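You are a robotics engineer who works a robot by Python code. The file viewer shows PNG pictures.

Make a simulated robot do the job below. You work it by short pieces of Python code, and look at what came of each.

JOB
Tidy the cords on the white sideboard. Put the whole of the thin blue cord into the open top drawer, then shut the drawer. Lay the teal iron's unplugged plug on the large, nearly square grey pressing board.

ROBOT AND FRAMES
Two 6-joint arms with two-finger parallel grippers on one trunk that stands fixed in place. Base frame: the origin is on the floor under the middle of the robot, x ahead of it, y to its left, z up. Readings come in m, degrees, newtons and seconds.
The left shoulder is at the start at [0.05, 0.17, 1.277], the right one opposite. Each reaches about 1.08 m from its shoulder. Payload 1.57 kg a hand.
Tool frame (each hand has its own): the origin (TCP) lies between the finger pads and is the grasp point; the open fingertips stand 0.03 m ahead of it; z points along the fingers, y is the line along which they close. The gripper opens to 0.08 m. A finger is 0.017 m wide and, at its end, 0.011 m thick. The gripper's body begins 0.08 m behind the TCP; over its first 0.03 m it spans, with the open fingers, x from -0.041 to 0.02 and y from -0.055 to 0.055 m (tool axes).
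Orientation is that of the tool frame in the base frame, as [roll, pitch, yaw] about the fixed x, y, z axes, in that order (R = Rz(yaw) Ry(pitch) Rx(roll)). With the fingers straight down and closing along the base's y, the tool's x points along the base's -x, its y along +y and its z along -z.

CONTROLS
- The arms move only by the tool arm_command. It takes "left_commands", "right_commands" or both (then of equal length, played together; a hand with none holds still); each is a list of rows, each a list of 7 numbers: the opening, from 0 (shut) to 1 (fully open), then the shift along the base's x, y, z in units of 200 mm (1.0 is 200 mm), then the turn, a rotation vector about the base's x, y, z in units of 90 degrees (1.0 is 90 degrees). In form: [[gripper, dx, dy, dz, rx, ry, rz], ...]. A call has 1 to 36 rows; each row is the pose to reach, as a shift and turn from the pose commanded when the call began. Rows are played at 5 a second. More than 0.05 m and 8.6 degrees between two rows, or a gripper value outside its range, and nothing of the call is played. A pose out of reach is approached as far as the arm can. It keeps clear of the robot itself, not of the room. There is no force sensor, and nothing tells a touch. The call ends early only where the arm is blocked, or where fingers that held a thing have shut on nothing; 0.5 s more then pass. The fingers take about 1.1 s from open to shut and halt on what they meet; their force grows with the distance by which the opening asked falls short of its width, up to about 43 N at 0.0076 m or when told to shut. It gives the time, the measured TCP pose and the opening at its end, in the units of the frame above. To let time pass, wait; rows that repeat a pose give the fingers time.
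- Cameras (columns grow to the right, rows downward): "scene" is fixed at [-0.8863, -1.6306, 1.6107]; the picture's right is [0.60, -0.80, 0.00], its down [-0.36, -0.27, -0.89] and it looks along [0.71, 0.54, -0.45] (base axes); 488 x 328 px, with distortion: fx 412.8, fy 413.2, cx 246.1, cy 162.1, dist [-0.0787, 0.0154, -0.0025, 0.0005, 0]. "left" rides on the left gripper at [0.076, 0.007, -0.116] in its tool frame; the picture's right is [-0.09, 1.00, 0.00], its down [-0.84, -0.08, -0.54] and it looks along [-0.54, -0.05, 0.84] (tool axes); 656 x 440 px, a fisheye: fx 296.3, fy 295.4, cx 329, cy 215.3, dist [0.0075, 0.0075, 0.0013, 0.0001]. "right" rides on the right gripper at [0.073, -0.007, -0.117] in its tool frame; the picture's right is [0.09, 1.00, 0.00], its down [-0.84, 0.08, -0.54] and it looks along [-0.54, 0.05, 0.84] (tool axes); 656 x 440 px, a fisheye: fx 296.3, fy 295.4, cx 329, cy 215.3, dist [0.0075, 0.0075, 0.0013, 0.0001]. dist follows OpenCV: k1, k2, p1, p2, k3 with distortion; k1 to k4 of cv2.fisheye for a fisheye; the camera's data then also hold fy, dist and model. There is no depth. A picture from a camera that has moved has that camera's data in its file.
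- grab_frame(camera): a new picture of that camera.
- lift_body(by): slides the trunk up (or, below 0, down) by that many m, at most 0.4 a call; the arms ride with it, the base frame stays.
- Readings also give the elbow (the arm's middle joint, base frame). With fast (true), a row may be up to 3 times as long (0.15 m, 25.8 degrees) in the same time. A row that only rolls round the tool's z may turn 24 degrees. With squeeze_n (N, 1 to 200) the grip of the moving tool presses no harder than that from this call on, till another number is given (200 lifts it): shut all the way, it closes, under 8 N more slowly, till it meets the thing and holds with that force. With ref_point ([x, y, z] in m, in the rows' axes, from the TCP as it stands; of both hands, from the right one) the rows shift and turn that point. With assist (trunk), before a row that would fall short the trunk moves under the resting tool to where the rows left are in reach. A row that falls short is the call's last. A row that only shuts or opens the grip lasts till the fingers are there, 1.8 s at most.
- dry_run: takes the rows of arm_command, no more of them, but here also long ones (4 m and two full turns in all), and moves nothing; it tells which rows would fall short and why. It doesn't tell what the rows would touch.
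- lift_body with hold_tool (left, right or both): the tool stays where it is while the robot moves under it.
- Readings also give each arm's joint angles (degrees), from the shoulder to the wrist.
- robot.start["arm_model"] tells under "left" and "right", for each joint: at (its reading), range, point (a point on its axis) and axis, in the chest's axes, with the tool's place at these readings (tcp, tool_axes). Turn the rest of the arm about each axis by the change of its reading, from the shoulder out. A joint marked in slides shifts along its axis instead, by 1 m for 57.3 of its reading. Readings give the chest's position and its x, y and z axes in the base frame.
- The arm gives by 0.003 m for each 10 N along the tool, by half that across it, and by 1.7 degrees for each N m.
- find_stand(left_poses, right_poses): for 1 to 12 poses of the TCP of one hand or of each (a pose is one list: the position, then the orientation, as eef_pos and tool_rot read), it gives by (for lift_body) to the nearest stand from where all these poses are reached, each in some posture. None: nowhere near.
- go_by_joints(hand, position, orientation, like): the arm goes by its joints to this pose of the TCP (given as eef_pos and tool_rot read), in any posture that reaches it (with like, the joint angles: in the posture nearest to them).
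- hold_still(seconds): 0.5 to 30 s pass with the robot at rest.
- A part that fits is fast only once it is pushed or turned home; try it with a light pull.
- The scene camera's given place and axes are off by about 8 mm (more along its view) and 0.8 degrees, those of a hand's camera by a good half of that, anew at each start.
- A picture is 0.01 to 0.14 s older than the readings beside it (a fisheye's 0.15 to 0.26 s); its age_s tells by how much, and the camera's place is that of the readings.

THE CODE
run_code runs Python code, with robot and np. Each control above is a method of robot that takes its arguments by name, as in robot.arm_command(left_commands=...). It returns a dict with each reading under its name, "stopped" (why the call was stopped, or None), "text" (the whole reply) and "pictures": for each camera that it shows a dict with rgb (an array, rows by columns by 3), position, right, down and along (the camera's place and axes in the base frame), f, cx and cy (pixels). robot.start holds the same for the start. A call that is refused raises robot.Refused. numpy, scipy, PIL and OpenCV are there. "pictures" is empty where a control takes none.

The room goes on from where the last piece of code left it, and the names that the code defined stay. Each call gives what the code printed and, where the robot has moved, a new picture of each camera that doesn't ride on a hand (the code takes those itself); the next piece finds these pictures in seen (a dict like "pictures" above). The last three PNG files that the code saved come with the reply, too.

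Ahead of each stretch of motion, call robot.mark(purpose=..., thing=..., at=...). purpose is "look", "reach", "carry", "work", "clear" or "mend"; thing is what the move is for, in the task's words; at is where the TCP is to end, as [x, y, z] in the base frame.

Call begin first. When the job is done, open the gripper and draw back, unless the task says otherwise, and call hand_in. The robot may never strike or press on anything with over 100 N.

Request:
begin()

```text
The code runs in /workdir/runs/start0.
t: 0.0
left_eef_pos: [0.7938, 0.17, 1.0555]
left_tool_rot: [180.0, 0.0, 180.0]
left_grip_width: 0.0799
left_joint angles: [0.0, 0.0, 8.9, 10.7, 0.0, -90.0, 0.0]
left_elbow: [0.6949, 0.1693, 1.2762]
right_eef_pos: [0.4332, -0.5536, 1.0563]
right_tool_rot: [180.0, 0.0, -179.9]
right_grip_width: 0.0803
right_joint angles: [45.1, 0.0, 4.1, 4.1, 0.0, -89.9, -45.2]
right_elbow: [0.3624, -0.4818, 1.2793]
trunk travel left (down, up): [-0.782, 0.188]
chest position: [0.0002, -0.0012, 1.2768]
chest axes: [[1.0, 0.0004, -0.0005], [-0.0004, 1.0, 0.0005], [0.0005, -0.0005, 1.0]]
at 0 s; pictures: scene
```

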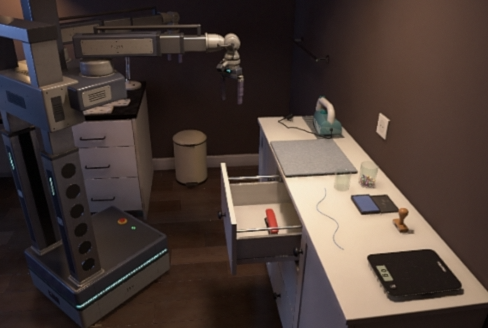

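```python
from PIL import Image
import cv2
print(robot.start.keys())
print(robot.start['arm_model'])
def save(p,name,s=1):
    im=Image.fromarray(p['rgb'])
    if s!=1: im=im.resize((int(im.width*s),int(im.height*s)),Image.LANCZOS)
    im.save(name)
P={}
for c in ['scene','left','right']:
    r=robot.grab_frame(camera=c)
    p=r['pictures'][c];P[c]=p
    print({k:v for k,v in p.items() if k!='rgb'})
    save(p,c+'0.png',3 if c=='scene' else 2)
```

```text
dict_keys(['stopped', 'text', 't', 'left_eef_pos', 'left_tool_rot', 'left_grip_width', 'left_joint angles', 'left_elbow', 'right_eef_pos', 'right_tool_rot', 'right_grip_width', 'right_joint angles', 'right_elbow', 'trunk travel left (down, up)', 'chest position', 'chest axes', 'pictures', 'arm_model'])
{'left': {'at': [0.0, 0.0, 8.89, 10.74, 0.0, -90.0, 0.0], 'range': [[-107.0, 107.0], [0.0, 0.0], [0.0, 14.0], [0.0, 14.0], [-164.0, 164.0], [-115.0, 115.0], [-172.0, 172.0]], 'point': [[0.0495, 0.1706, -0.1094], [0.0494, 0.1707, 0.0006], [0.4845, 0.1707, 0.0008], [0.692, 0.1707, 0.0009], [0.692, 0.1707, 0.0009], [0.792, 0.1707, 0.001], [0.792, 0.1706, -0.064]], 'axis': [[-0.0005, 0.0005, 1.0], [0.0, 0.0, 0.0], [1.0, 0.0, 0.0005], [1.0, 0.0, 0.0005], [-1.0, 0.0, -0.0005], [0.0, -1.0, 0.0005], [-0.0004, 0.0005, 1.0]], 'slides': [False, False, True, True, False, False, False], 'tcp': [0.7921, 0.1706, -0.219], 'tool_axes': [[-1.0, 0.0, -0.0004], [0.0, 1.0, -0.0005], [0.0004, -0.0005, -1.0]]}, 'right': {'at': [45.12, 0.0, 4.06, 4.06, 0.04, -89.94, -45.17], 'range': [[-107.0, 107.0], [0.0, 0.0], [0.0, 14.0], [0.0, 14.0], [-164.0, 164.0], [-115.0, 115.0], [-172.0, 172.0]], 'point': [[0.0495, -0.1694, -0.1092], [0.0494, -0.1693, 0.0008], [0.297, -0.4179, 0.001], [0.361, -0.4823, 0.0011], [0.361, -0.4823, 0.0011], [0.4316, -0.5531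, 0.0012], [0.4317, -0.5532, -0.0638]], 'axis': [[0.0005, -0.0005, -1.0], [0.0, 0.0, 0.0], [0.7056, -0.7086, 0.0007], [0.7056, -0.7086, 0.0007], [0.7056, -0.7086, 0.0007], [-0.7086, -0.7056, -0.0007], [0.0017, -0.0008, -1.0]], 'slides': [False, False, True, True, False, False, False], 'tcp': [0.432, -0.5533, -0.2188], 'tool_axes': [[-1.0, -0.0008, -0.0017], [-0.0008, 1.0, -0.0008], [0.0017, -0.0008, -1.0]]}}
{'position': array([-0.8863, -1.6306,  1.6107]), 'right': array([ 0.6007, -0.7995,  0.    ]), 'down': array([-0.3603, -0.2707, -0.8927]), 'along': array([ 0.7137,  0.5362, -0.4507]), 'f': 412.8, 'cx': 246.1, 'cy': 162.1, 'fy': 413.2, 'dist': array([-0.0787,  0.0154, -0.0025,  0.0005,  0.    ]), 'model': 'radial', 'age_s': 0.065}
{'position': array([0.7173, 0.1757, 1.1718]), 'right': array([9.150e-02, 9.958e-01, 8.000e-04]), 'down': array([ 0.8375, -0.0774,  0.5409]), 'along': array([ 0.5388, -0.0488, -0.8411]), 'f': 296.3, 'cx': 329.0, 'cy': 215.3, 'fy': 295.4, 'dist': array([0.0075, 0.0075, 0.0013, 0.0001]), 'model': 'fisheye', 'age_s': 0.196}
{'position': array([ 0.3601, -0.5609,  1.1741]), 'right': array([-9.340e-02,  9.956e-01, -4.000e-04]), 'down': array([0.8346, 0.0784, 0.5453]), 'along': array([ 0.5429,  0.0506, -0.8382]), 'f': 296.3, 'cx': 329.0, 'cy': 215.3, 'fy': 295.4, 'dist': array([0.0075, 0.0075, 0.0013, 0.0001]), 'model': 'fisheye', 'age_s': 0.183}
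at 0 s; pictures: scene0.png, left0.png, right0.png
```

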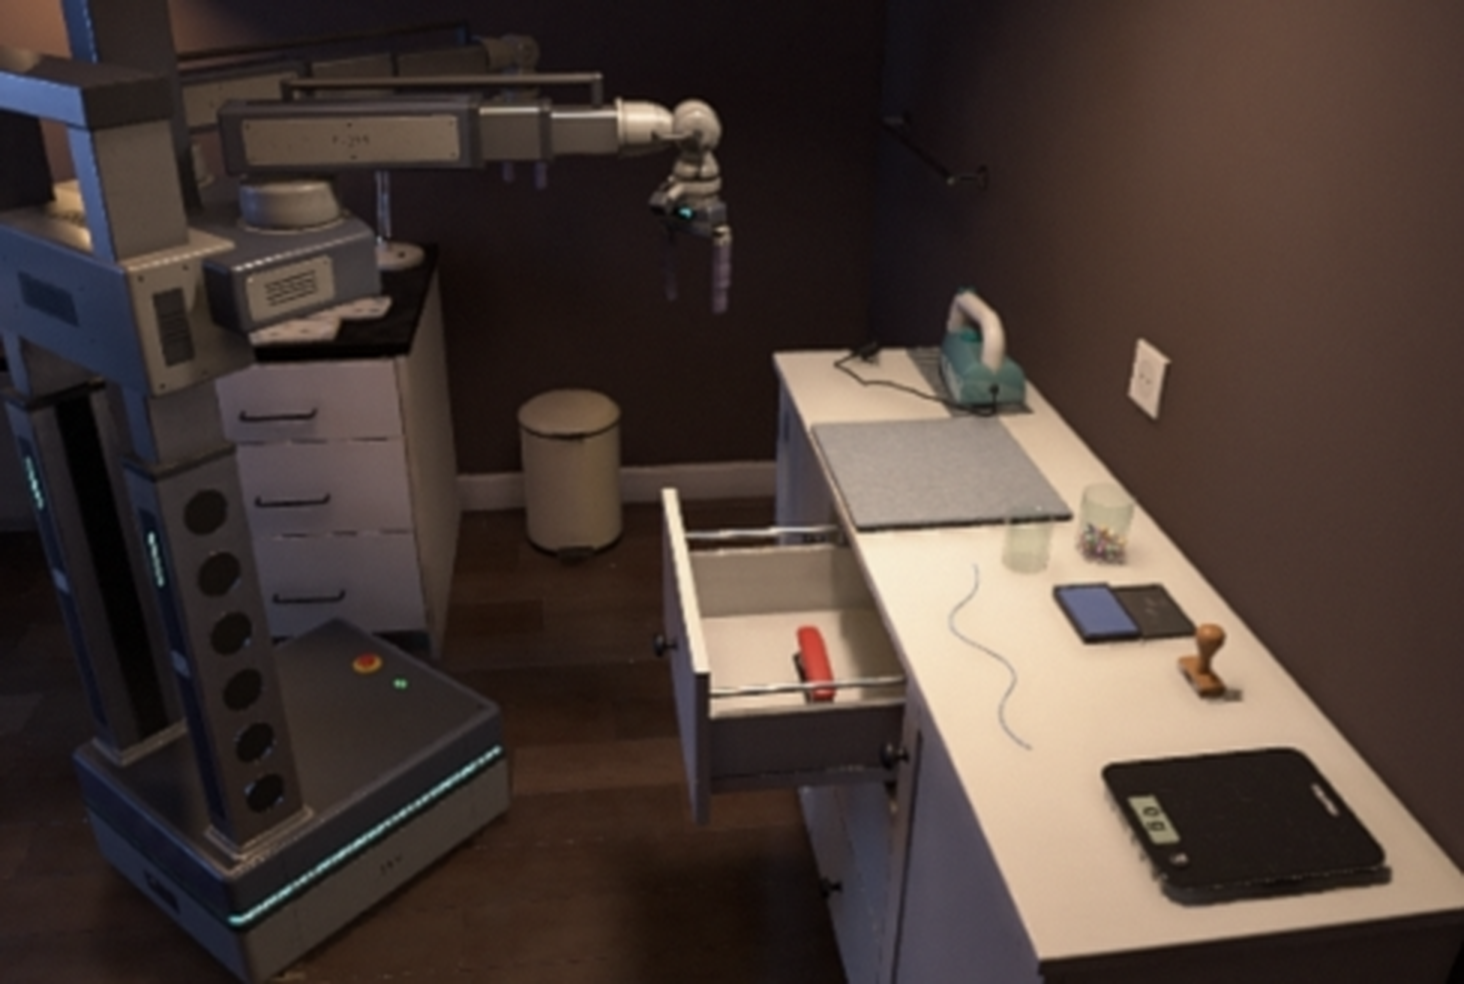

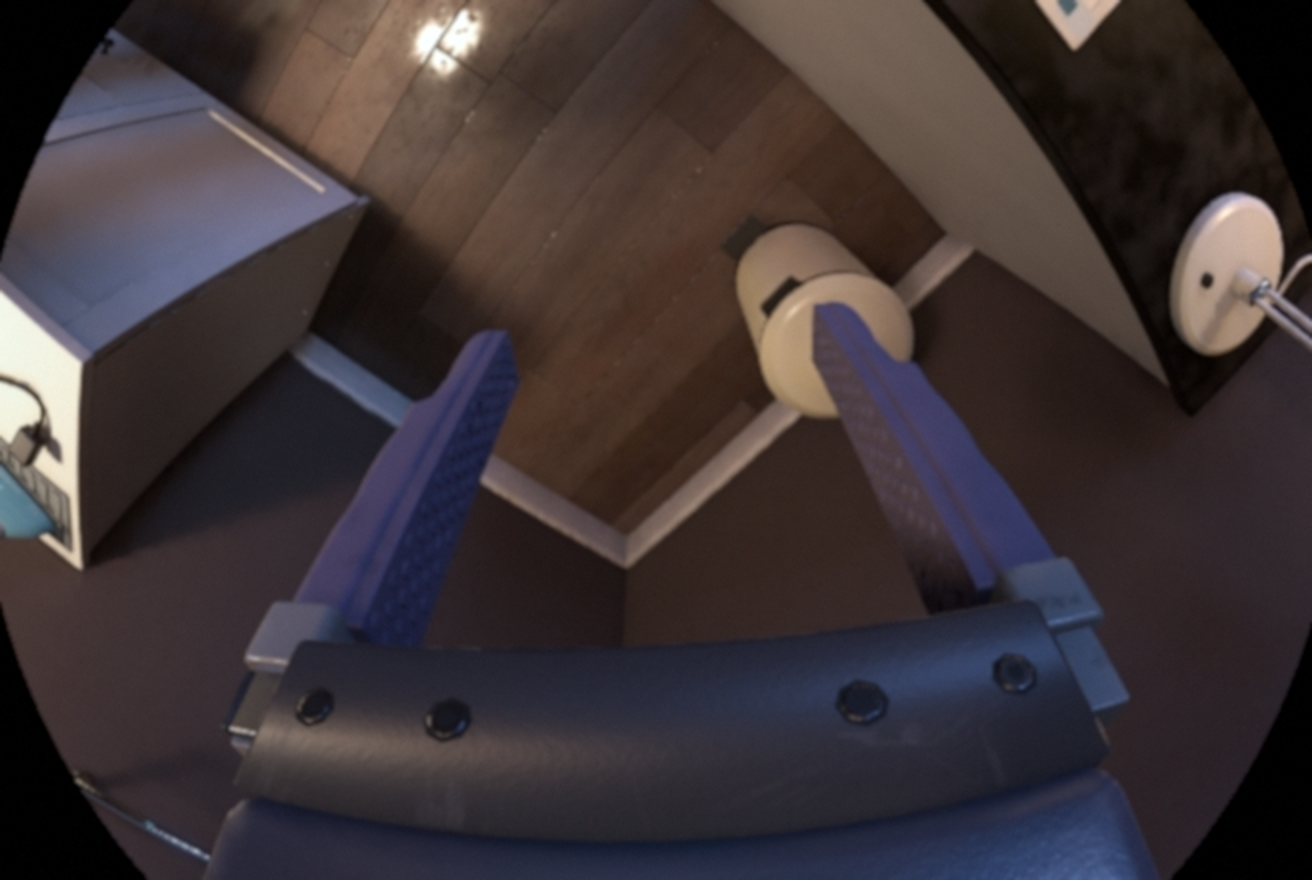

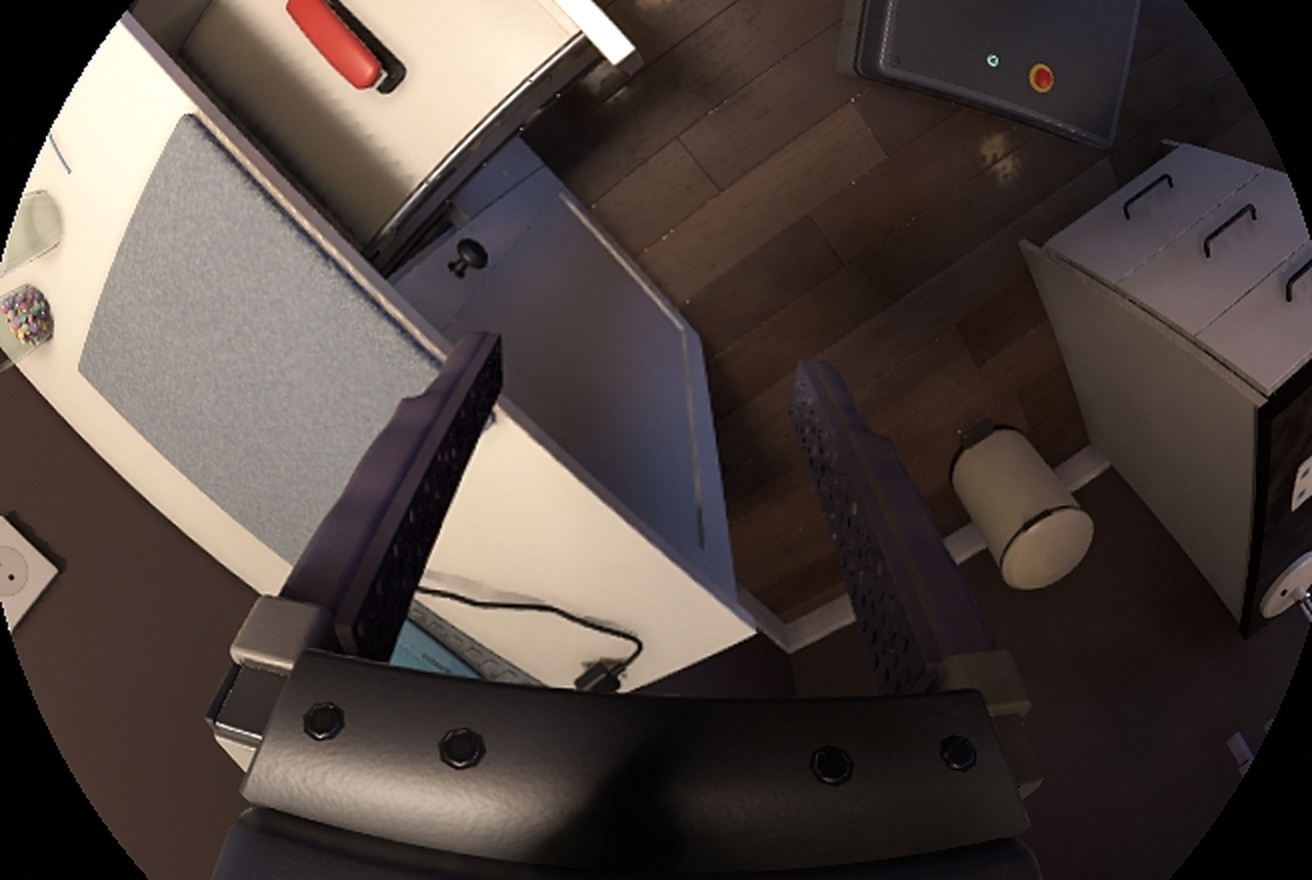

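```python
from scipy.spatial.transform import Rotation as Rot
np.set_printoptions(precision=4,suppress=True)
def Kof(p): return np.array([[p['f'],0,p['cx']],[0,p['fy'],p['cy']],[0,0,1.]])
def ray(p,u,v):
    pt=np.array([[[u,v]]],float)
    if p['model']=='fisheye':
        x=(u-p['cx'])/p['f'];y=(v-p['cy'])/p['fy'];td=np.hypot(x,y);t=td
        k=p['dist']
        for i in range(30): t=td/(1+k[0]*t**2+k[1]*t**4+k[2]*t**6+k[3]*t**8)
        c=np.array([x/td*np.sin(t),y/td*np.sin(t),np.cos(t)])
    else:
        n=cv2.undistortPoints(pt,Kof(p),p['dist'])[0,0]; c=np.array([n[0],n[1],1])
    d=c[0]*p['right']+c[1]*p['down']+c[2]*p['along']
    return np.array(p['position']),d/np.linalg.norm(d)
def proj(p,X):
    X=np.atleast_2d(X)-p['position']
    c=np.stack([X@p['right'],X@p['down'],X@p['along']],1)
    if p['model']=='fisheye':
        r=np.hypot(c[:,0],c[:,1]);t=np.arctan2(r,c[:,2]);k=p['dist']
        td=t*(1+k[0]*t**2+k[1]*t**4+k[2]*t**6+k[3]*t**8)
        return np.stack([p['cx']+p['f']*td*c[:,0]/r,p['cy']+p['fy']*td*c[:,1]/r],1)
    return cv2.projectPoints(c,np.zeros(3),np.zeros(3),Kof(p),p['dist'])[0][:,0]
def onz(p,u,v,z):
    o,d=ray(p,u,v);return o+d*(z-o[2])/d[2]
def tri(*obs):
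    A=np.zeros((3,3));b=np.zeros(3);rs=[]
    for p,u,v in obs:
        o,d=ray(p,u,v);M=np.eye(3)-np.outer(d,d);A+=M;b+=M@o;rs.append((o,M))
    X=np.linalg.solve(A,b);return X,[round(float(np.linalg.norm(M@(X-o))),4) for o,M in rs]
def s(p,u,v,k): return (p,(u+.5)/k-.5,(v+.5)/k-.5)
S,L,R=P['scene'],P['left'],P['right']
print('far front corner',tri(s(S,775,353,3),s(L,88,358,2),s(R,757,632,2)))
print('board near front',tri(s(S,858,526,3),s(R,190,115,2)))
print('board near back',tri(s(S,1072,515,3),s(R,79,368,2)))
print('cord end',tri(s(S,976,565,3),s(R,70,172,2)))
print('drawer front far top',tri(s(S,668,490,3),s(R,627,55,2)))
print('stapler far end',tri(s(S,806,629,3),s(R,372,82,2)))
print('plug',tri(s(S,867,351,3),s(L,28,445,2),s(R,600,677,2)))
print('floor corner',tri(s(L,627,537,2),s(R,790,620,2)))
def crop(p,x0,y0,x1,y1,k,name,gamma=1):
    a=p['rgb'][y0:y1,x0:x1]
    a=(255*(a/255.)**gamma).astype(np.uint8)
    Image.fromarray(a).resize(((x1-x0)*k,(y1-y0)*k),Image.BICUBIC).save(name)
crop(S,205,150,365,290,8,'a.png',.7)
crop(S,250,85,390,195,9,'b.png',.8)
```

```text
far front corner (array([ 0.8312, -0.4122,  0.8047]), [0.0153, 0.0176, 0.0043])
board near front (array([ 0.364 , -0.8856,  0.8204]), [0.0032, 0.0032])
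board near back (array([ 0.5712, -1.1025,  0.8187]), [0.001, 0.001])
cord end (array([ 0.3876, -1.0514,  0.8081]), [0.0015, 0.0015])
drawer front far top (array([ 0.3393, -0.5811,  0.7933]), [0.0011, 0.0011])
stapler far end (array([ 0.3533, -0.8201,  0.6398]), [0.0019, 0.0019])
plug (array([ 0.8945, -0.5711,  0.8311]), [0.009, 0.007, 0.0025])
floor corner (array([ 1.7958, -0.0072,  0.0024]), [0.0006, 0.0006])
at 0 s; pictures: a.png, b.png
```

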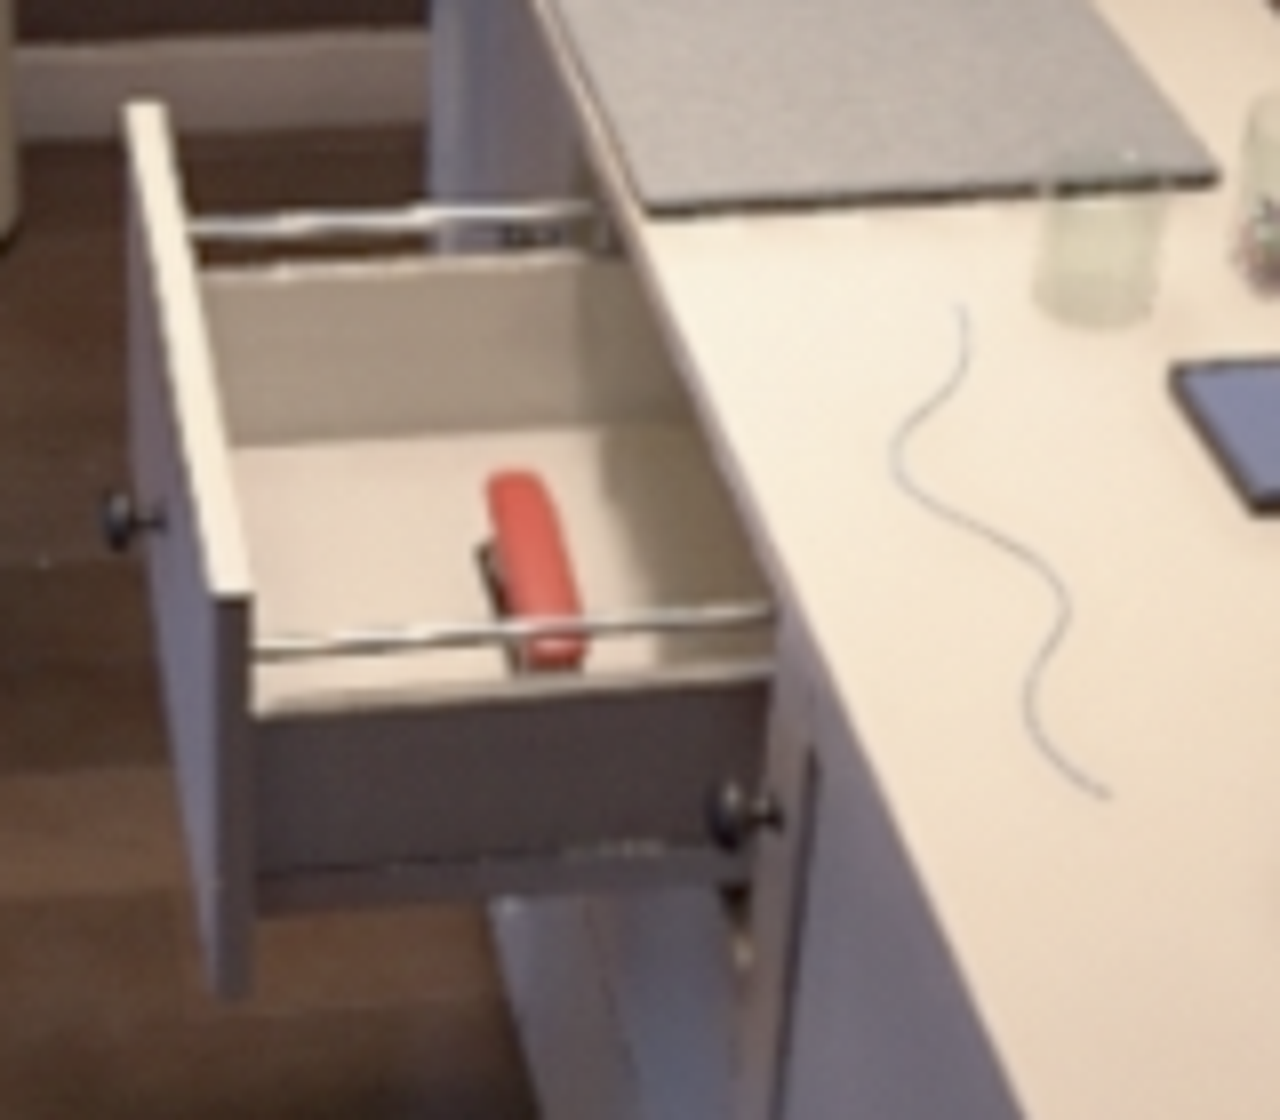

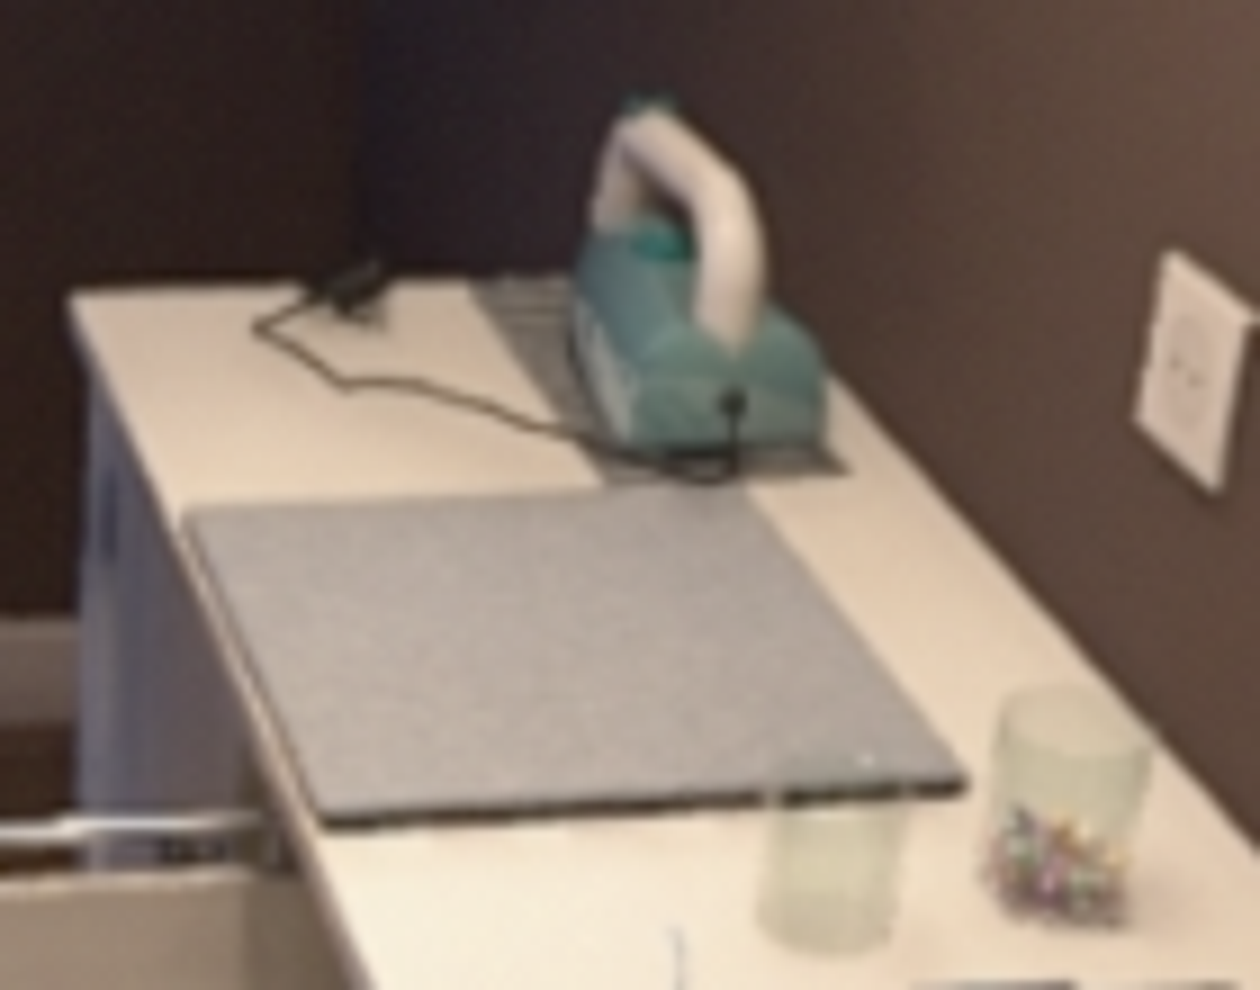

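```python
A=np.array([1,1,0])/2**.5;B=np.array([1,-1,0])/2**.5;Z=np.array([0,0,1.])
def ab(X): return np.array([X@A,X@B,X[2]])
def xy(a,b,z): return a*A+b*B+z*Z
def ca(u,v): return (S,205+(u+.5)/8-.5,150+(v+.5)/8-.5)
def cb(u,v): return (S,250+(u+.5)/9-.5,85+(v+.5)/9-.5)
cord=[(960,305),(966,360),(935,402),(897,455),(915,495),(985,533),(1045,570),(1066,610),(1048,655),(1028,705),(1050,755),(1108,797)]
C=np.array([onz(*ca(*c),.81) for c in cord])
ln=np.r_[0,np.cumsum(np.linalg.norm(np.diff(C,axis=0),axis=1))]
for c,l in zip(C,ln): print(c,ab(c),round(l,3),np.linalg.norm(c[:2]-[.05,-.17]).round(3))
for n,q,z in [('edge',ca(640,225),.81),('edge',ca(1025,1115),.81),('corner',cb(70,295),.81),('front far',ca(160,103),.793),('front near',ca(250,590),.793),('front near out',ca(215,592),.793),('rod near',ca(255,650),.755),('rod near',ca(770,610),.755),('rod far',ca(190,228),.755),('rod far',ca(590,208),.755),('stapler',ca(513,480),.64),('stapler',ca(555,655),.64),('knob',ca(112,520),.69),('glass',ca(1098,300),.81),('board',cb(185,510),.82),('board',cb(745,485),.82),('board',cb(965,775),.82),('board',cb(322,815),.82),('plug',cb(350,290),.825),('iron cord',cb(733,400),.86),('back',cb(1170,750),.81)]:
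    X=onz(*q,z);print(n,X,ab(X))
print(robot.dry_run(right_commands=[[1,0,0,-.1,0,0,0],[1,0,0,-.25,0,0,0],[1,0,0,-.5,0,0,0],[1,0,0,-1,0,0,0]])['text'])
```

```text
[ 0.3882 -1.0503  0.81  ] [-0.4682  1.0172  0.81  ] 0.0 0.943
[ 0.3442 -1.0762  0.81  ] [-0.5176  1.0043  0.81  ] 0.051 0.953
[ 0.3025 -1.0819  0.81  ] [-0.5511  0.9789  0.81  ] 0.093 0.946
[ 0.2526 -1.0892  0.81  ] [-0.5915  0.9488  0.81  ] 0.144 0.941
[ 0.2288 -1.1108  0.81  ] [-0.6237  0.9473  0.81  ] 0.176 0.958
[ 0.2206 -1.149   0.81  ] [-0.6565  0.9684  0.81  ] 0.215 0.994
[ 0.2107 -1.1822  0.81  ] [-0.6869  0.9849  0.81  ] 0.249 1.025
[ 0.1897 -1.2021  0.81  ] [-0.7159  0.9841  0.81  ] 0.278 1.041
[ 0.1568 -1.21    0.81  ] [-0.7447  0.9665  0.81  ] 0.312 1.045
[ 0.1218 -1.2184  0.81  ] [-0.7755  0.9477  0.81  ] 0.348 1.051
[ 0.0979 -1.2397  0.81  ] [-0.8074  0.9459  0.81  ] 0.38 1.071
[ 0.0876 -1.2692  0.81  ] [-0.8355  0.9594  0.81  ] 0.411 1.1
edge [ 0.3634 -0.8845  0.81  ] [-0.3684  0.8824  0.81  ]
edge [-0.0848 -1.3203  0.81  ] [-0.9936  0.8736  0.81  ]
corner [ 0.8534 -0.4006  0.81  ] [0.3202 0.8867 0.81  ]
front far [ 0.3491 -0.5842  0.793 ] [-0.1662  0.66    0.793 ]
front near [ 0.0181 -0.9073  0.793 ] [-0.6288  0.6544  0.793 ]
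front near out [ 0.0079 -0.8964  0.793 ] [-0.6282  0.6394  0.793 ]
rod near [ 0.0262 -0.9031  0.755 ] [-0.6201  0.6571  0.755 ]
rod near [ 0.1856 -1.067   0.755 ] [-0.6233  0.8858  0.755 ]
rod far [ 0.3021 -0.6426  0.755 ] [-0.2408  0.668   0.755 ]
rod far [ 0.4492 -0.8014  0.755 ] [-0.2491  0.8843  0.755 ]
stapler [ 0.3504 -0.8217  0.64  ] [-0.3332  0.8288  0.64  ]
stapler [ 0.2339 -0.9257  0.64  ] [-0.4892  0.8199  0.64  ]
knob [ 0.1377 -0.7248  0.69  ] [-0.4152  0.6099  0.69  ]
glass [ 0.4323 -1.1018  0.81  ] [-0.4734  1.0848  0.81  ]
board [ 0.6086 -0.6493  0.82  ] [-0.0288  0.8895  0.82  ]
board [ 0.8161 -0.8703  0.82  ] [-0.0383  1.1925  0.82  ]
board [ 0.5757 -1.1001  0.82  ] [-0.3708  1.1849  0.82  ]
board [ 0.3678 -0.8849  0.82  ] [-0.3657  0.8858  0.82  ]
plug [ 0.929  -0.5529  0.825 ] [0.2659 1.0478 0.825 ]
iron cord [ 0.8298 -0.8524  0.86  ] [-0.016   1.1894  0.86  ]
back [ 0.6756 -1.1611  0.81  ] [-0.3433  1.2988  0.81  ]
right hand would fall short: row 1, 2, 3, 4 (row 1: the arm can't take that pose from this posture; short by 0.02 m and 0.0 degrees; the last pose is in reach with the trunk moved by -0.2 m; with assist the robot looks for a place from which the rows are in reach)
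at 0 s; pictures: scene
```

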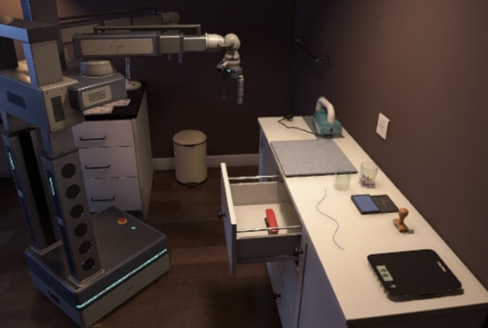

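```python
print('cabinet corner',tri(s(S,405,352,3),s(R,1265,400,2)))
print('cabinet far',tri(s(S,438,245,3),s(R,1245,636,2),s(L,1192,412,2)))
print('bin',tri(s(S,570,410,3),s(R,1048,548,2),s(L,835,345,2)))
SH=np.array([.05,-.1706]);TL=.22
state=dict(robot.start)
def upd(r):
    for k,v in r.items():
        if k not in('pictures',): state[k]=v
    print('stopped:',r['stopped'],'| t',r.get('t'),'pos',state['right_eef_pos'],'rot',state['right_tool_rot'],'w',state['right_grip_width'],'\n  j',state['right_joint angles'],'chest',state['chest position'])
    return r
def cur():
    return np.array(state['right_eef_pos']),Rot.from_euler('xyz',state['right_tool_rot'],degrees=True)
def ori(head,tilt,roll=0):
    # fingers lean by tilt toward heading; closing line level; camera on the side away from heading
    h=np.radians(head);t=np.radians(tilt);d=np.array([np.cos(h),np.sin(h),0])
    z=d*np.sin(t)-Z*np.cos(t);y=np.array([-np.sin(h),np.cos(h),0]);x=np.cross(y,z)
    return Rot.from_matrix(np.stack([x,y,z],1))*Rot.from_euler('z',roll,degrees=True)
def wrist(p,Rr): return p-Rr.apply([0,0,TL])
from scipy.spatial.transform import Slerp
from scipy.interpolate import CubicSpline
def plan(Ws,Rs,gs,g0,step=.036,ang=6.5,nmin=3,start=None):
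    p0,R0=start or cur();w0=wrist(p0,R0)
    W=np.array([w0[:2]]+[np.array(w)[:2] for w in Ws]);RR=Rot.concatenate([R0]+list(Rs));G=np.array([g0]+list(gs))
    seg=np.array([max(np.linalg.norm(W[i+1]-W[i]+TL*(RR[i+1].apply([0,0,1])-RR[i].apply([0,0,1]))[:2])/step,np.degrees((RR[i+1]*RR[i].inv()).magnitude())/ang,.05) for i in range(len(W)-1)])
    u=np.r_[0,np.cumsum(seg)];n=max(nmin,int(np.ceil(u[-1]))+2)
    v=np.ones(n);v[0]=v[-1]=.35
    if n>4: v[1]=v[-2]=.75
    uu=np.minimum(np.cumsum(v)/v.sum()*u[-1],u[-1])
    cs=CubicSpline(u,W,bc_type='natural');sl=Slerp(u,RR);rows=[];poses=[]
    for x in uu:
        Rr=sl(x);p=np.r_[cs(x),w0[2]]+Rr.apply([0,0,TL]);poses.append((p,Rr))
        rows.append([float(np.interp(x,u,G))]+list(map(float,(p-p0)/.2))+list(map(float,(Rr*R0.inv()).as_rotvec(degrees=True)/90)))
    return rows,poses
def Wtip(tip,Rr,l=.25): return np.array(tip)[:2]-Rr.apply([0,0,l])[:2]
Rg=ori(-104,26);tip=np.array([.224,-1.133])
W=Wtip(tip,Rg);print(W,np.linalg.norm(W-SH))
rows,poses=plan([W],[Rg],[.45],1)
print(len(rows),poses[-1][0]);print(robot.dry_run(right_commands=rows)['text'])
```

```text
cabinet corner (array([0.5146, 0.2199, 0.7629]), [0.013, 0.013])
cabinet far (array([1.003 , 0.7021, 0.7809]), [0.0129, 0.0169, 0.0116])
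bin (array([1.1012, 0.3928, 0.3921]), [0.0156, 0.016, 0.0163])
[ 0.2505 -1.0267] 0.8792318093375511
19 [ 0.2272 -1.1202  1.0786]
right hand would fall short: row 19 (row 19: joint 2, 3 at its end (1 is at the shoulder); short by 0.012 m and 2.0 degrees; no clear posture reaches the last pose from here; with assist the robot looks for a place from which the rows are in reach)
at 0 s; pictures: scene
```

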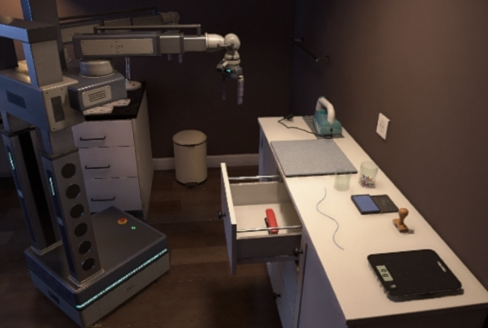

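```python
for t in [27,28,29,30,31,32,33,35]:
    Rg=ori(-104,t);W=Wtip(tip,Rg)
    rows,poses=plan([W],[Rg],[.45],1)
    print(t,np.linalg.norm(W-SH).round(4),robot.dry_run(right_commands=rows)['text'][:150])
print([np.linalg.norm(wrist(*p)[:2]-SH).round(3) for p in poses])
```

```text
27 0.8758 right hand would fall short: row 19 (row 19: joint 2, 3 at its end (1 is at the shoulder); short by 0.012 m and 2.0 degrees; no clear posture reaches 
28 0.8723 every row is in reach
29 0.8689 every row is in reach
30 0.8656 every row is in reach
31 0.8622 every row is in reach
32 0.8589 every row is in reach
33 0.8557 every row is in reach
35 0.8493 every row is in reach
[np.float64(0.546), np.float64(0.554), np.float64(0.567), np.float64(0.581), np.float64(0.596), np.float64(0.611), np.float64(0.628), np.float64(0.645), np.float64(0.663), np.float64(0.681), np.float64(0.7), np.float64(0.72), np.float64(0.74), np.float64(0.761), np.float64(0.782), np.float64(0.803), np.float64(0.825), np.float64(0.842), np.float64(0.849)]
at 0 s; pictures: scene
```

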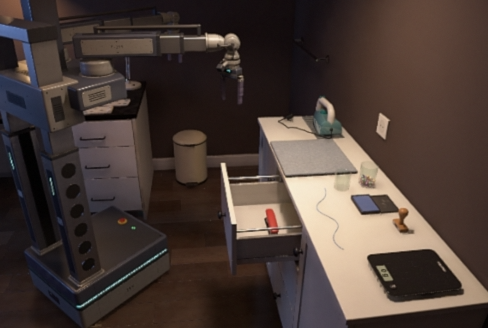

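```python
Rg=ori(-104,30);W=Wtip(tip,Rg)
rows,poses=plan([W],[Rg],[.45],1)
robot.mark(purpose='reach',thing='thin blue cord',at=[.228,-1.119,.838])
r=upd(robot.arm_command(right_commands=rows))
def pic(name,k=2,cam='right'):
    p=robot.grab_frame(camera=cam)['pictures'][cam];p['state']=dict(state);P[name]=p;save(p,name+'.png',k);return p
import time
time.sleep(.4)
R1=pic('R1')
```

```text
stopped: None | t 4.3 pos [0.2294, -1.1183, 1.0835] rot [-179.8, 29.9, 76.0] w 0.0372 
  j [76.3, 0.0, 13.3, 13.3, -15.0, -63.8, 31.3] chest [-0.0006, -0.0033, 1.2754]
at 4 s; pictures: scene, R1.png
```

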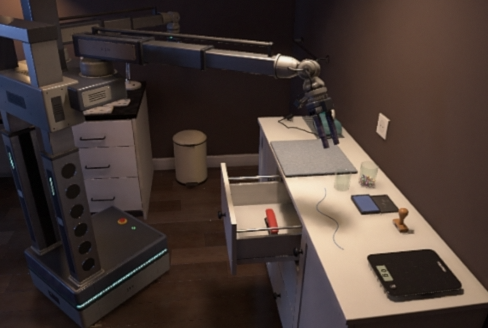

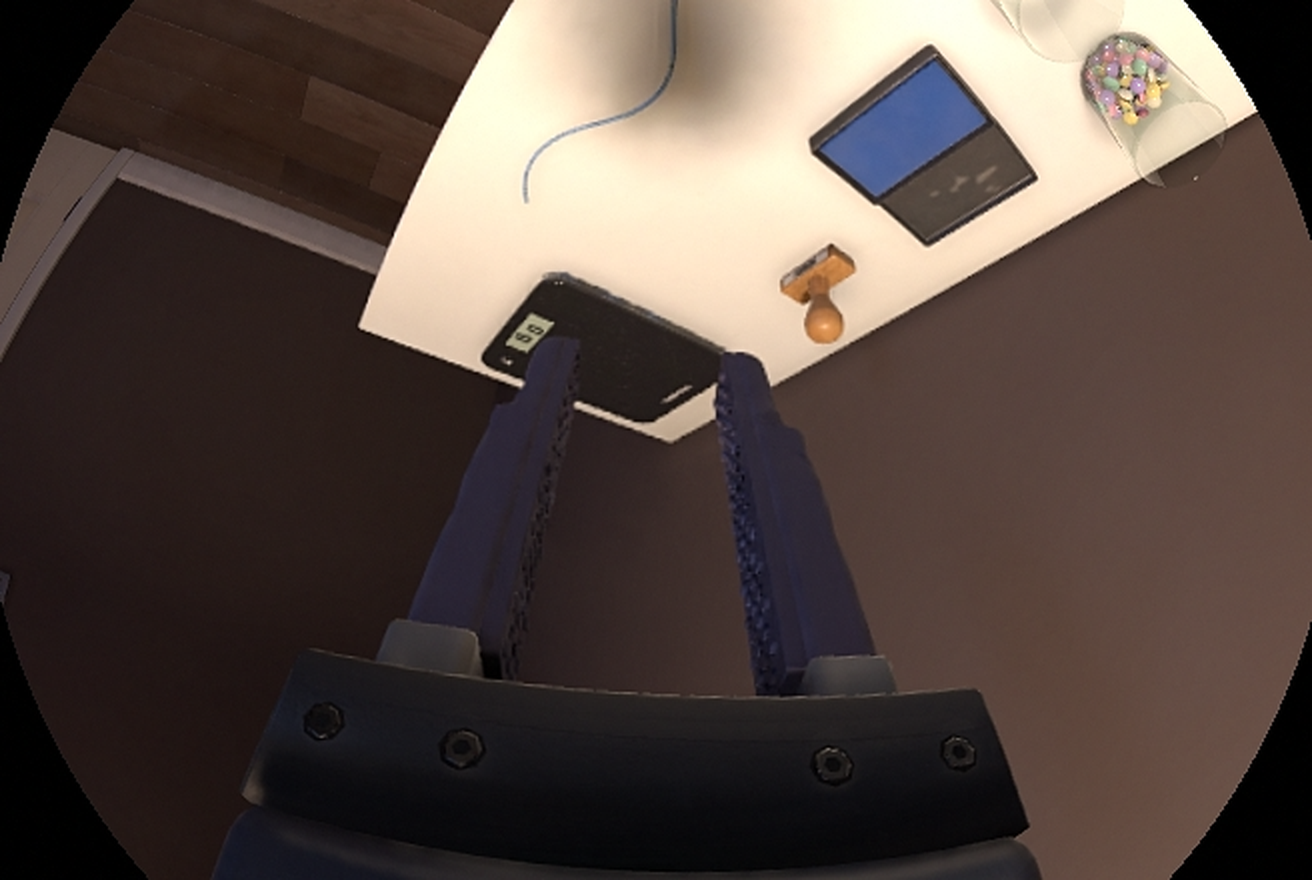

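```python
S1=seen['scene']
print(tri(s(R1,527,203,2),ca(1108,797)), tri(s(R1,360,327,2),s(S,1038,960,3)))
r=upd(robot.lift_body(by=-.19))
time.sleep(.4)
R2=pic('R2')
```

```text
(array([ 0.0896, -1.2688,  0.8086]), [0.0003, 0.0003]) (array([-0.1545, -1.3941,  0.8027]), [0.0017, 0.0017])
stopped: None | t 7.0 pos [0.2276, -1.1171, 0.8953] rot [-179.9, 30.1, 76.1] w 0.0372 
  j [76.3, 0.0, 13.3, 13.3, -15.2, -63.6, 31.3] chest [0.0015, -0.0017, 1.0866]
at 7 s; pictures: scene, R2.png
```

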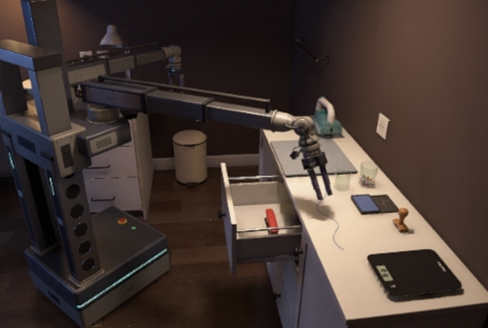

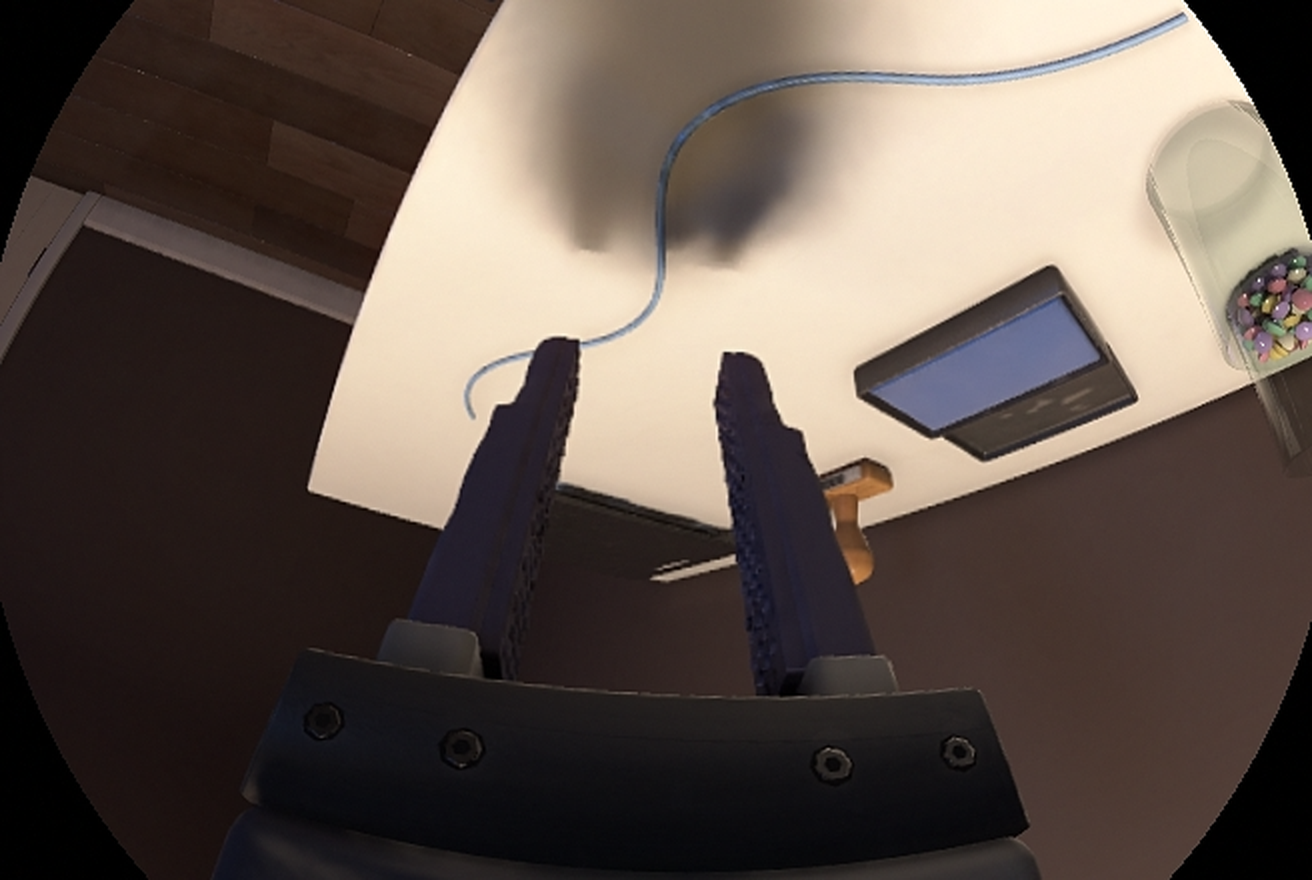

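```python
for n,a,b in [('cord end',(527,203),(474,418)),('corner',(360,327),(308,490)),('pad',(932,45),(1053,265)),('pad',(810,138),(855,370)),('lid',(1037,178),(1138,398)),('lid',(928,246),(986,461)),('back corner',(672,443),(667,583))]:
    print(n,tri(s(R1,*a,2),s(R2,*b,2)))
print('other end',tri(s(R,70,172,2),s(R2,1190,16,2),ca(960,305)))
p,Rr=cur()
for y in(-.0186,.0186):
  for x in (.0085,0,-.0085):
    X=p+Rr.apply([x,y,.03]);print(x,y,X,proj(R2,X)*2+.5,proj(R2,np.r_[X[:2],.81])*2+.5)
c2=[(1187,17),(1100,52),(1020,73),(950,80),(850,76),(790,80),(735,97),(695,125),(670,160),(661,200),(661,250),(658,295),(635,325),(590,343),(520,356),(480,373),(467,395),(474,418)]
C2=np.array([onz(*s(R2,*c,2),.81) for c in c2]);ln=np.r_[0,np.cumsum(np.linalg.norm(np.diff(C2,axis=0),axis=1))]
for c,l in zip(C2,ln): print(c,round(l,3))
crop(R2,240,140,420,260,7,'a.png',.6)
crop(seen['scene'],280,130,360,230,10,'b.png',.7)
```

```text
cord end (array([ 0.0893, -1.2701,  0.8076]), [0.0001, 0.0001])
corner (array([-0.1502, -1.3921,  0.8061]), [0.0, 0.0])
pad (array([ 0.3751, -1.1641,  0.8069]), [0.0001, 0.0001])
pad (array([ 0.2986, -1.2344,  0.8099]), [0.0001, 0.0001])
lid (array([ 0.4722, -1.2612,  0.8144]), [0.001, 0.001])
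lid (array([ 0.3972, -1.3348,  0.8158]), [0.0008, 0.0008])
back corner (array([ 0.1402, -1.6804,  0.8097]), [0.0004, 0.0004])
other end (array([ 0.3868, -1.0504,  0.8089]), [0.0013, 0.001, 0.0016])
0.0085 -0.0186 [ 0.2077 -1.1201  0.8651] [[589.7624 324.5177]] [[609.6893 193.1873]]
0 -0.0186 [ 0.2059 -1.1272  0.8694] [[588.5972 352.6718]] [[609.3271 209.5504]]
-0.0085 -0.0186 [ 0.2041 -1.1343  0.8736] [[587.5836 379.5935]] [[609.0067 225.1364]]
0.0085 0.0186 [ 0.2438 -1.129   0.8651] [[726.3805 335.928 ]] [[722.794  203.5749]]
0 0.0186 [ 0.242  -1.1362  0.8693] [[722.0238 363.5564]] [[719.3663 219.5338]]
-0.0085 0.0186 [ 0.2402 -1.1433  0.8736] [[717.7856 389.9784]] [[716.0932 234.7401]]
[ 0.384  -1.0512  0.81  ] 0.0
[ 0.3579 -1.0682  0.81  ] 0.031
[ 0.3337 -1.0787  0.81  ] 0.057
[ 0.3125 -1.083   0.81  ] 0.079
[ 0.2833 -1.0826  0.81  ] 0.108
[ 0.2665 -1.0835  0.81  ] 0.125
[ 0.2509 -1.0882  0.81  ] 0.142
[ 0.2385 -1.0969  0.81  ] 0.157
[ 0.2292 -1.1091  0.81  ] 0.172
[ 0.2238 -1.1253  0.81  ] 0.189
[ 0.2199 -1.1489  0.81  ] 0.213
[ 0.2147 -1.1738  0.81  ] 0.238
[ 0.2018 -1.1921  0.81  ] 0.261
[ 0.1792 -1.2028  0.81  ] 0.286
[ 0.1432 -1.2088  0.81  ] 0.322
[ 0.1168 -1.2205  0.81  ] 0.351
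[ 0.0997 -1.2404  0.81  ] 0.377
[ 0.092  -1.2658  0.81  ] 0.404
at 7 s; pictures: a.png, b.png
```

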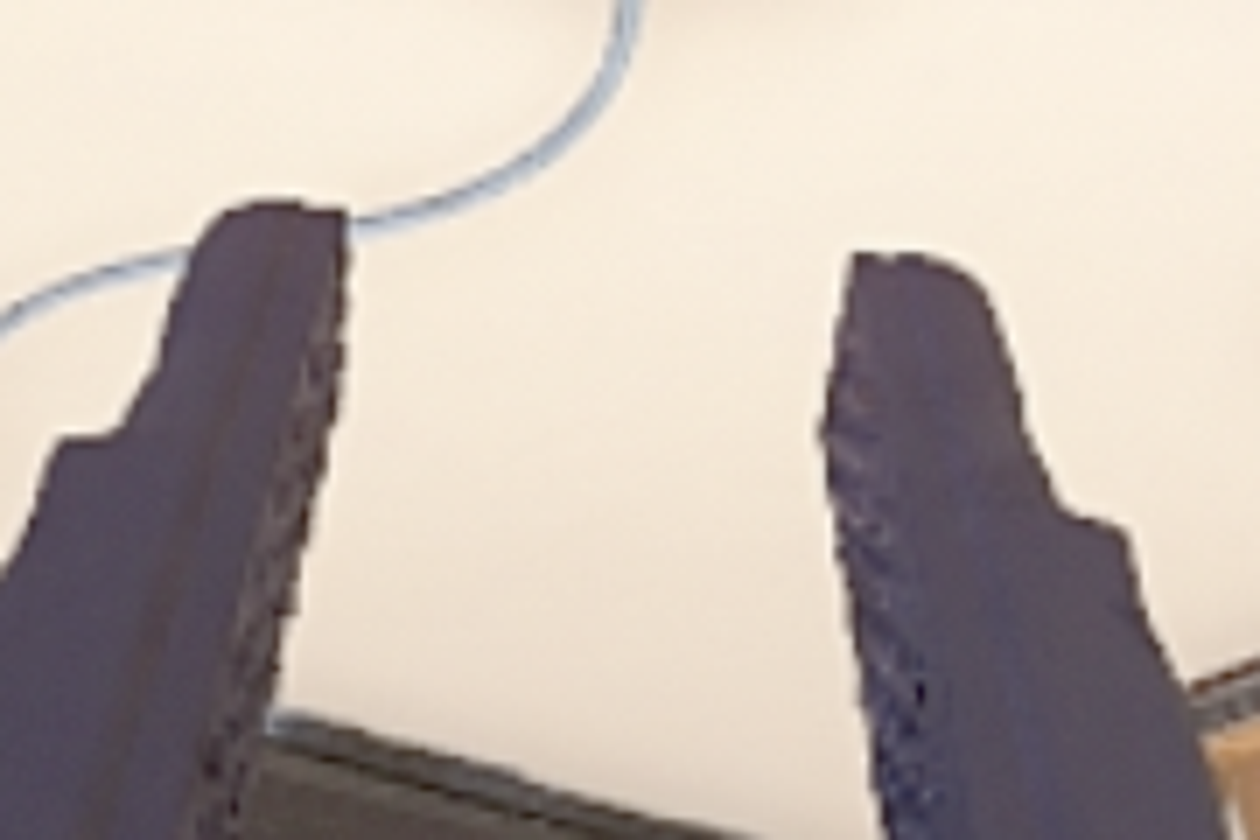

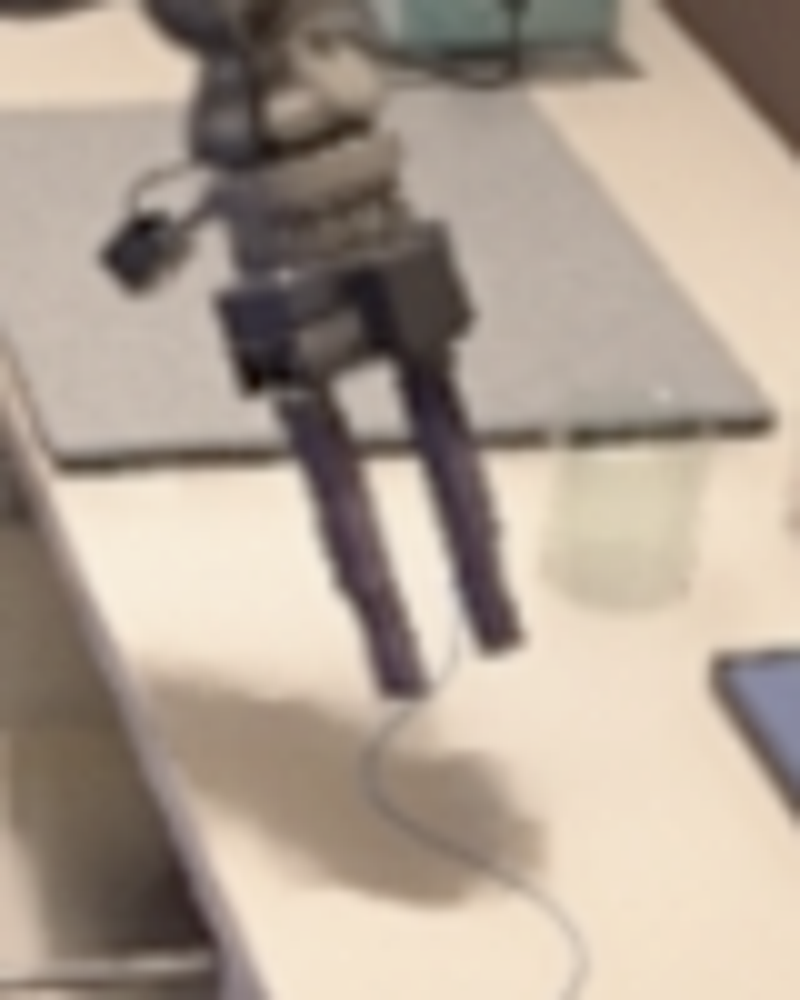

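```python
from scipy.optimize import least_squares
def adj(p,d):
    q=dict(p);M=np.stack([p['right'],p['down'],p['along']],1)
    q['position']=p['position']+M@d[:3];M2=M@Rot.from_rotvec(d[3:]).as_matrix()
    q['right'],q['down'],q['along']=M2.T;return q
S['cam']='S';L['cam']='L'
S2=seen['scene'];S2['cam']='S'
R['state']=dict(robot.start)
pts={'cord end':[s(R1,527,203,2),s(R2,474,418,2),ca(1108,797)],
'corner':[s(R1,360,327,2),s(R2,308,490,2),s(S,1038,960,3)],
'pad1':[s(R1,932,45,2),s(R2,1053,265,2)],'pad2':[s(R1,810,138,2),s(R2,855,370,2)],
'lid1':[s(R1,1037,178,2),s(R2,1138,398,2),s(S,1160,584,3)],'lid2':[s(R1,928,246,2),s(R2,986,461,2)],
'bc':[s(R1,672,443,2),s(R2,667,583,2)],
'end2':[s(R,70,172,2),ca(960,305)],
'ffc':[s(S,775,353,3),s(L,88,358,2),s(R,757,632,2)],
'b1':[s(S,858,526,3),s(R,190,115,2)],'b2':[s(S,1072,515,3),s(R,79,368,2)],
'df':[s(S,668,490,3),s(R,627,55,2)],
'fc':[s(L,627,537,2),s(R,790,620,2)]}
def toolpt(p,v):
    st=p['state'];return np.array(st['right_eef_pos'])+Rot.from_euler('xyz',st['right_tool_rot'],degrees=True).apply(v)
fing=[(R2,-1,.0372,(579,340)),(R2,1,.0372,(723,352)),(R,-1,.0803,(501,334)),(R,1,.0803,(800,360))]
def BA():
    names=list(pts);X0=np.concatenate([tri(*pts[n])[0] for n in names])
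    def res(x):
        D={'R':x[:6],'S':x[6:12],'L':x[12:18]};f=x[18:21];X=x[21:].reshape(-1,3);o=[]
        for n,Xi in zip(names,X):
            for p,u,v in pts[n]: o+=list((proj(adj(p,D[p.get('cam','R')]),Xi)[0]-[u,v])/.7)
        for p,sg,w,uv in fing:
            Xi=toolpt(p,[.0085+f[0],sg*(w/2+f[1]),.03+f[2]]);_,u,v=s(p,*uv,2)
            o+=list((proj(adj(p,D['R']),Xi)[0]-[u,v])/.5)
        for sg,uv in[(-1,(403,695)),(1,(500,648))]:
            Xi=toolpt(R2,[.003,sg*(.0186+.0055),.03+f[2]])
            o+=list((proj(adj(S,D['S']),Xi)[0]-[280+uv[0]/10-.5,130+uv[1]/10-.5])/.7)
        o+=list(x[:3]/.003)+list(x[3:6]/.005)+list(x[6:9]/.008)+list(x[9:12]/.01)+list(x[12:15]/.003)+list(x[15:18]/.005)+list(f/.001)
        return np.array(o)
    so=least_squares(res,np.r_[np.zeros(21),X0],loss='soft_l1',x_scale=.01)
    sd=np.sqrt(np.diag(np.linalg.inv(so.jac.T@so.jac)))
    print(so.cost,so.x[:21].reshape(-1,3),sd[:6])
    for i,n in enumerate(names): print(n,so.x[21+3*i:24+3*i],ab(so.x[21+3*i:24+3*i]),sd[21+3*i:24+3*i])
    return {'R':so.x[:6],'S':so.x[6:12],'L':so.x[12:18]},so.x[18:21]
D,f=BA()
print(toolpt(R2,[.0085+f[0],0,.03+f[2]]))
```

```text
23.797490756810788 [[ 0.0022 -0.0038  0.0026]
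 [ 0.0013  0.0007  0.0004]
 [ 0.0008  0.0004  0.005 ]
 [-0.0092 -0.0016 -0.0158]
 [-0.0005  0.002  -0.0005]
 [ 0.003  -0.0006 -0.0203]
 [-0.      0.0005 -0.0002]] [0.0007 0.0013 0.0025 0.0032 0.0039 0.0027]
cord end [ 0.091  -1.2715  0.8017] [-0.8348  0.9634  0.8017] [0.0015 0.0023 0.002 ]
corner [-0.1533 -1.3979  0.7973] [-1.0968  0.8801  0.7973] [0.0028 0.0028 0.0024]
pad1 [ 0.3772 -1.1645  0.8022] [-0.5567  1.0902  0.8022] [0.0016 0.0027 0.0026]
pad2 [ 0.3006 -1.2347  0.8052] [-0.6605  1.0857  0.8052] [0.0011 0.0032 0.0026]
lid1 [ 0.4752 -1.2624  0.8089] [-0.5567  1.2287  0.8089] [0.0023 0.0026 0.0022]
lid2 [ 0.3995 -1.3352  0.8109] [-0.6617  1.2266  0.8109] [0.0021 0.004  0.0028]
bc [ 0.1427 -1.6809  0.804 ] [-1.0877  1.2894  0.804 ] [0.0031 0.0098 0.0043]
end2 [ 0.3844 -1.0515  0.8003] [-0.4717  1.0154  0.8003] [0.0025 0.0028 0.0031]
ffc [ 0.8327 -0.4127  0.7971] [0.297  0.8806 0.7971] [0.0044 0.0027 0.0037]
b1 [ 0.3596 -0.8871  0.8085] [-0.373   0.8816  0.8085] [0.002  0.0029 0.0036]
b2 [ 0.5692 -1.1024  0.8112] [-0.3771  1.182   0.8112] [0.0029 0.0032 0.0033]
df [ 0.3366 -0.5804  0.7733] [-0.1724  0.6485  0.7733] [0.0017 0.0011 0.0052]
fc [ 1.7991 -0.0031 -0.0053] [ 1.27    1.2744 -0.0053] [0.0229 0.0076 0.0215]
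[ 0.2257 -1.1245  0.8653]
at 7 s; pictures: none, as the robot has not moved
```

```python
r=upd(robot.lift_body(by=-.065))
time.sleep(.4)
R3=pic('R3')
print(toolpt(R3,[.0085,0,.03]))
crop(R3,250,120,410,230,8,'a.png',.7)
S3=robot.grab_frame(camera='scene')['pictures']['scene']
crop(S3,290,170,360,230,14,'b.png',.7)
```

```text
stopped: None | t 8.3 pos [0.2275, -1.1174, 0.8303] rot [180.0, 30.4, 76.0] w 0.0372 
  j [76.3, 0.0, 13.3, 13.3, -15.2, -63.4, 31.3] chest [0.0001, -0.0018, 1.0205]
[ 0.2256 -1.125   0.8001]
at 8 s; pictures: scene, R3.png, a.png, b.png
```

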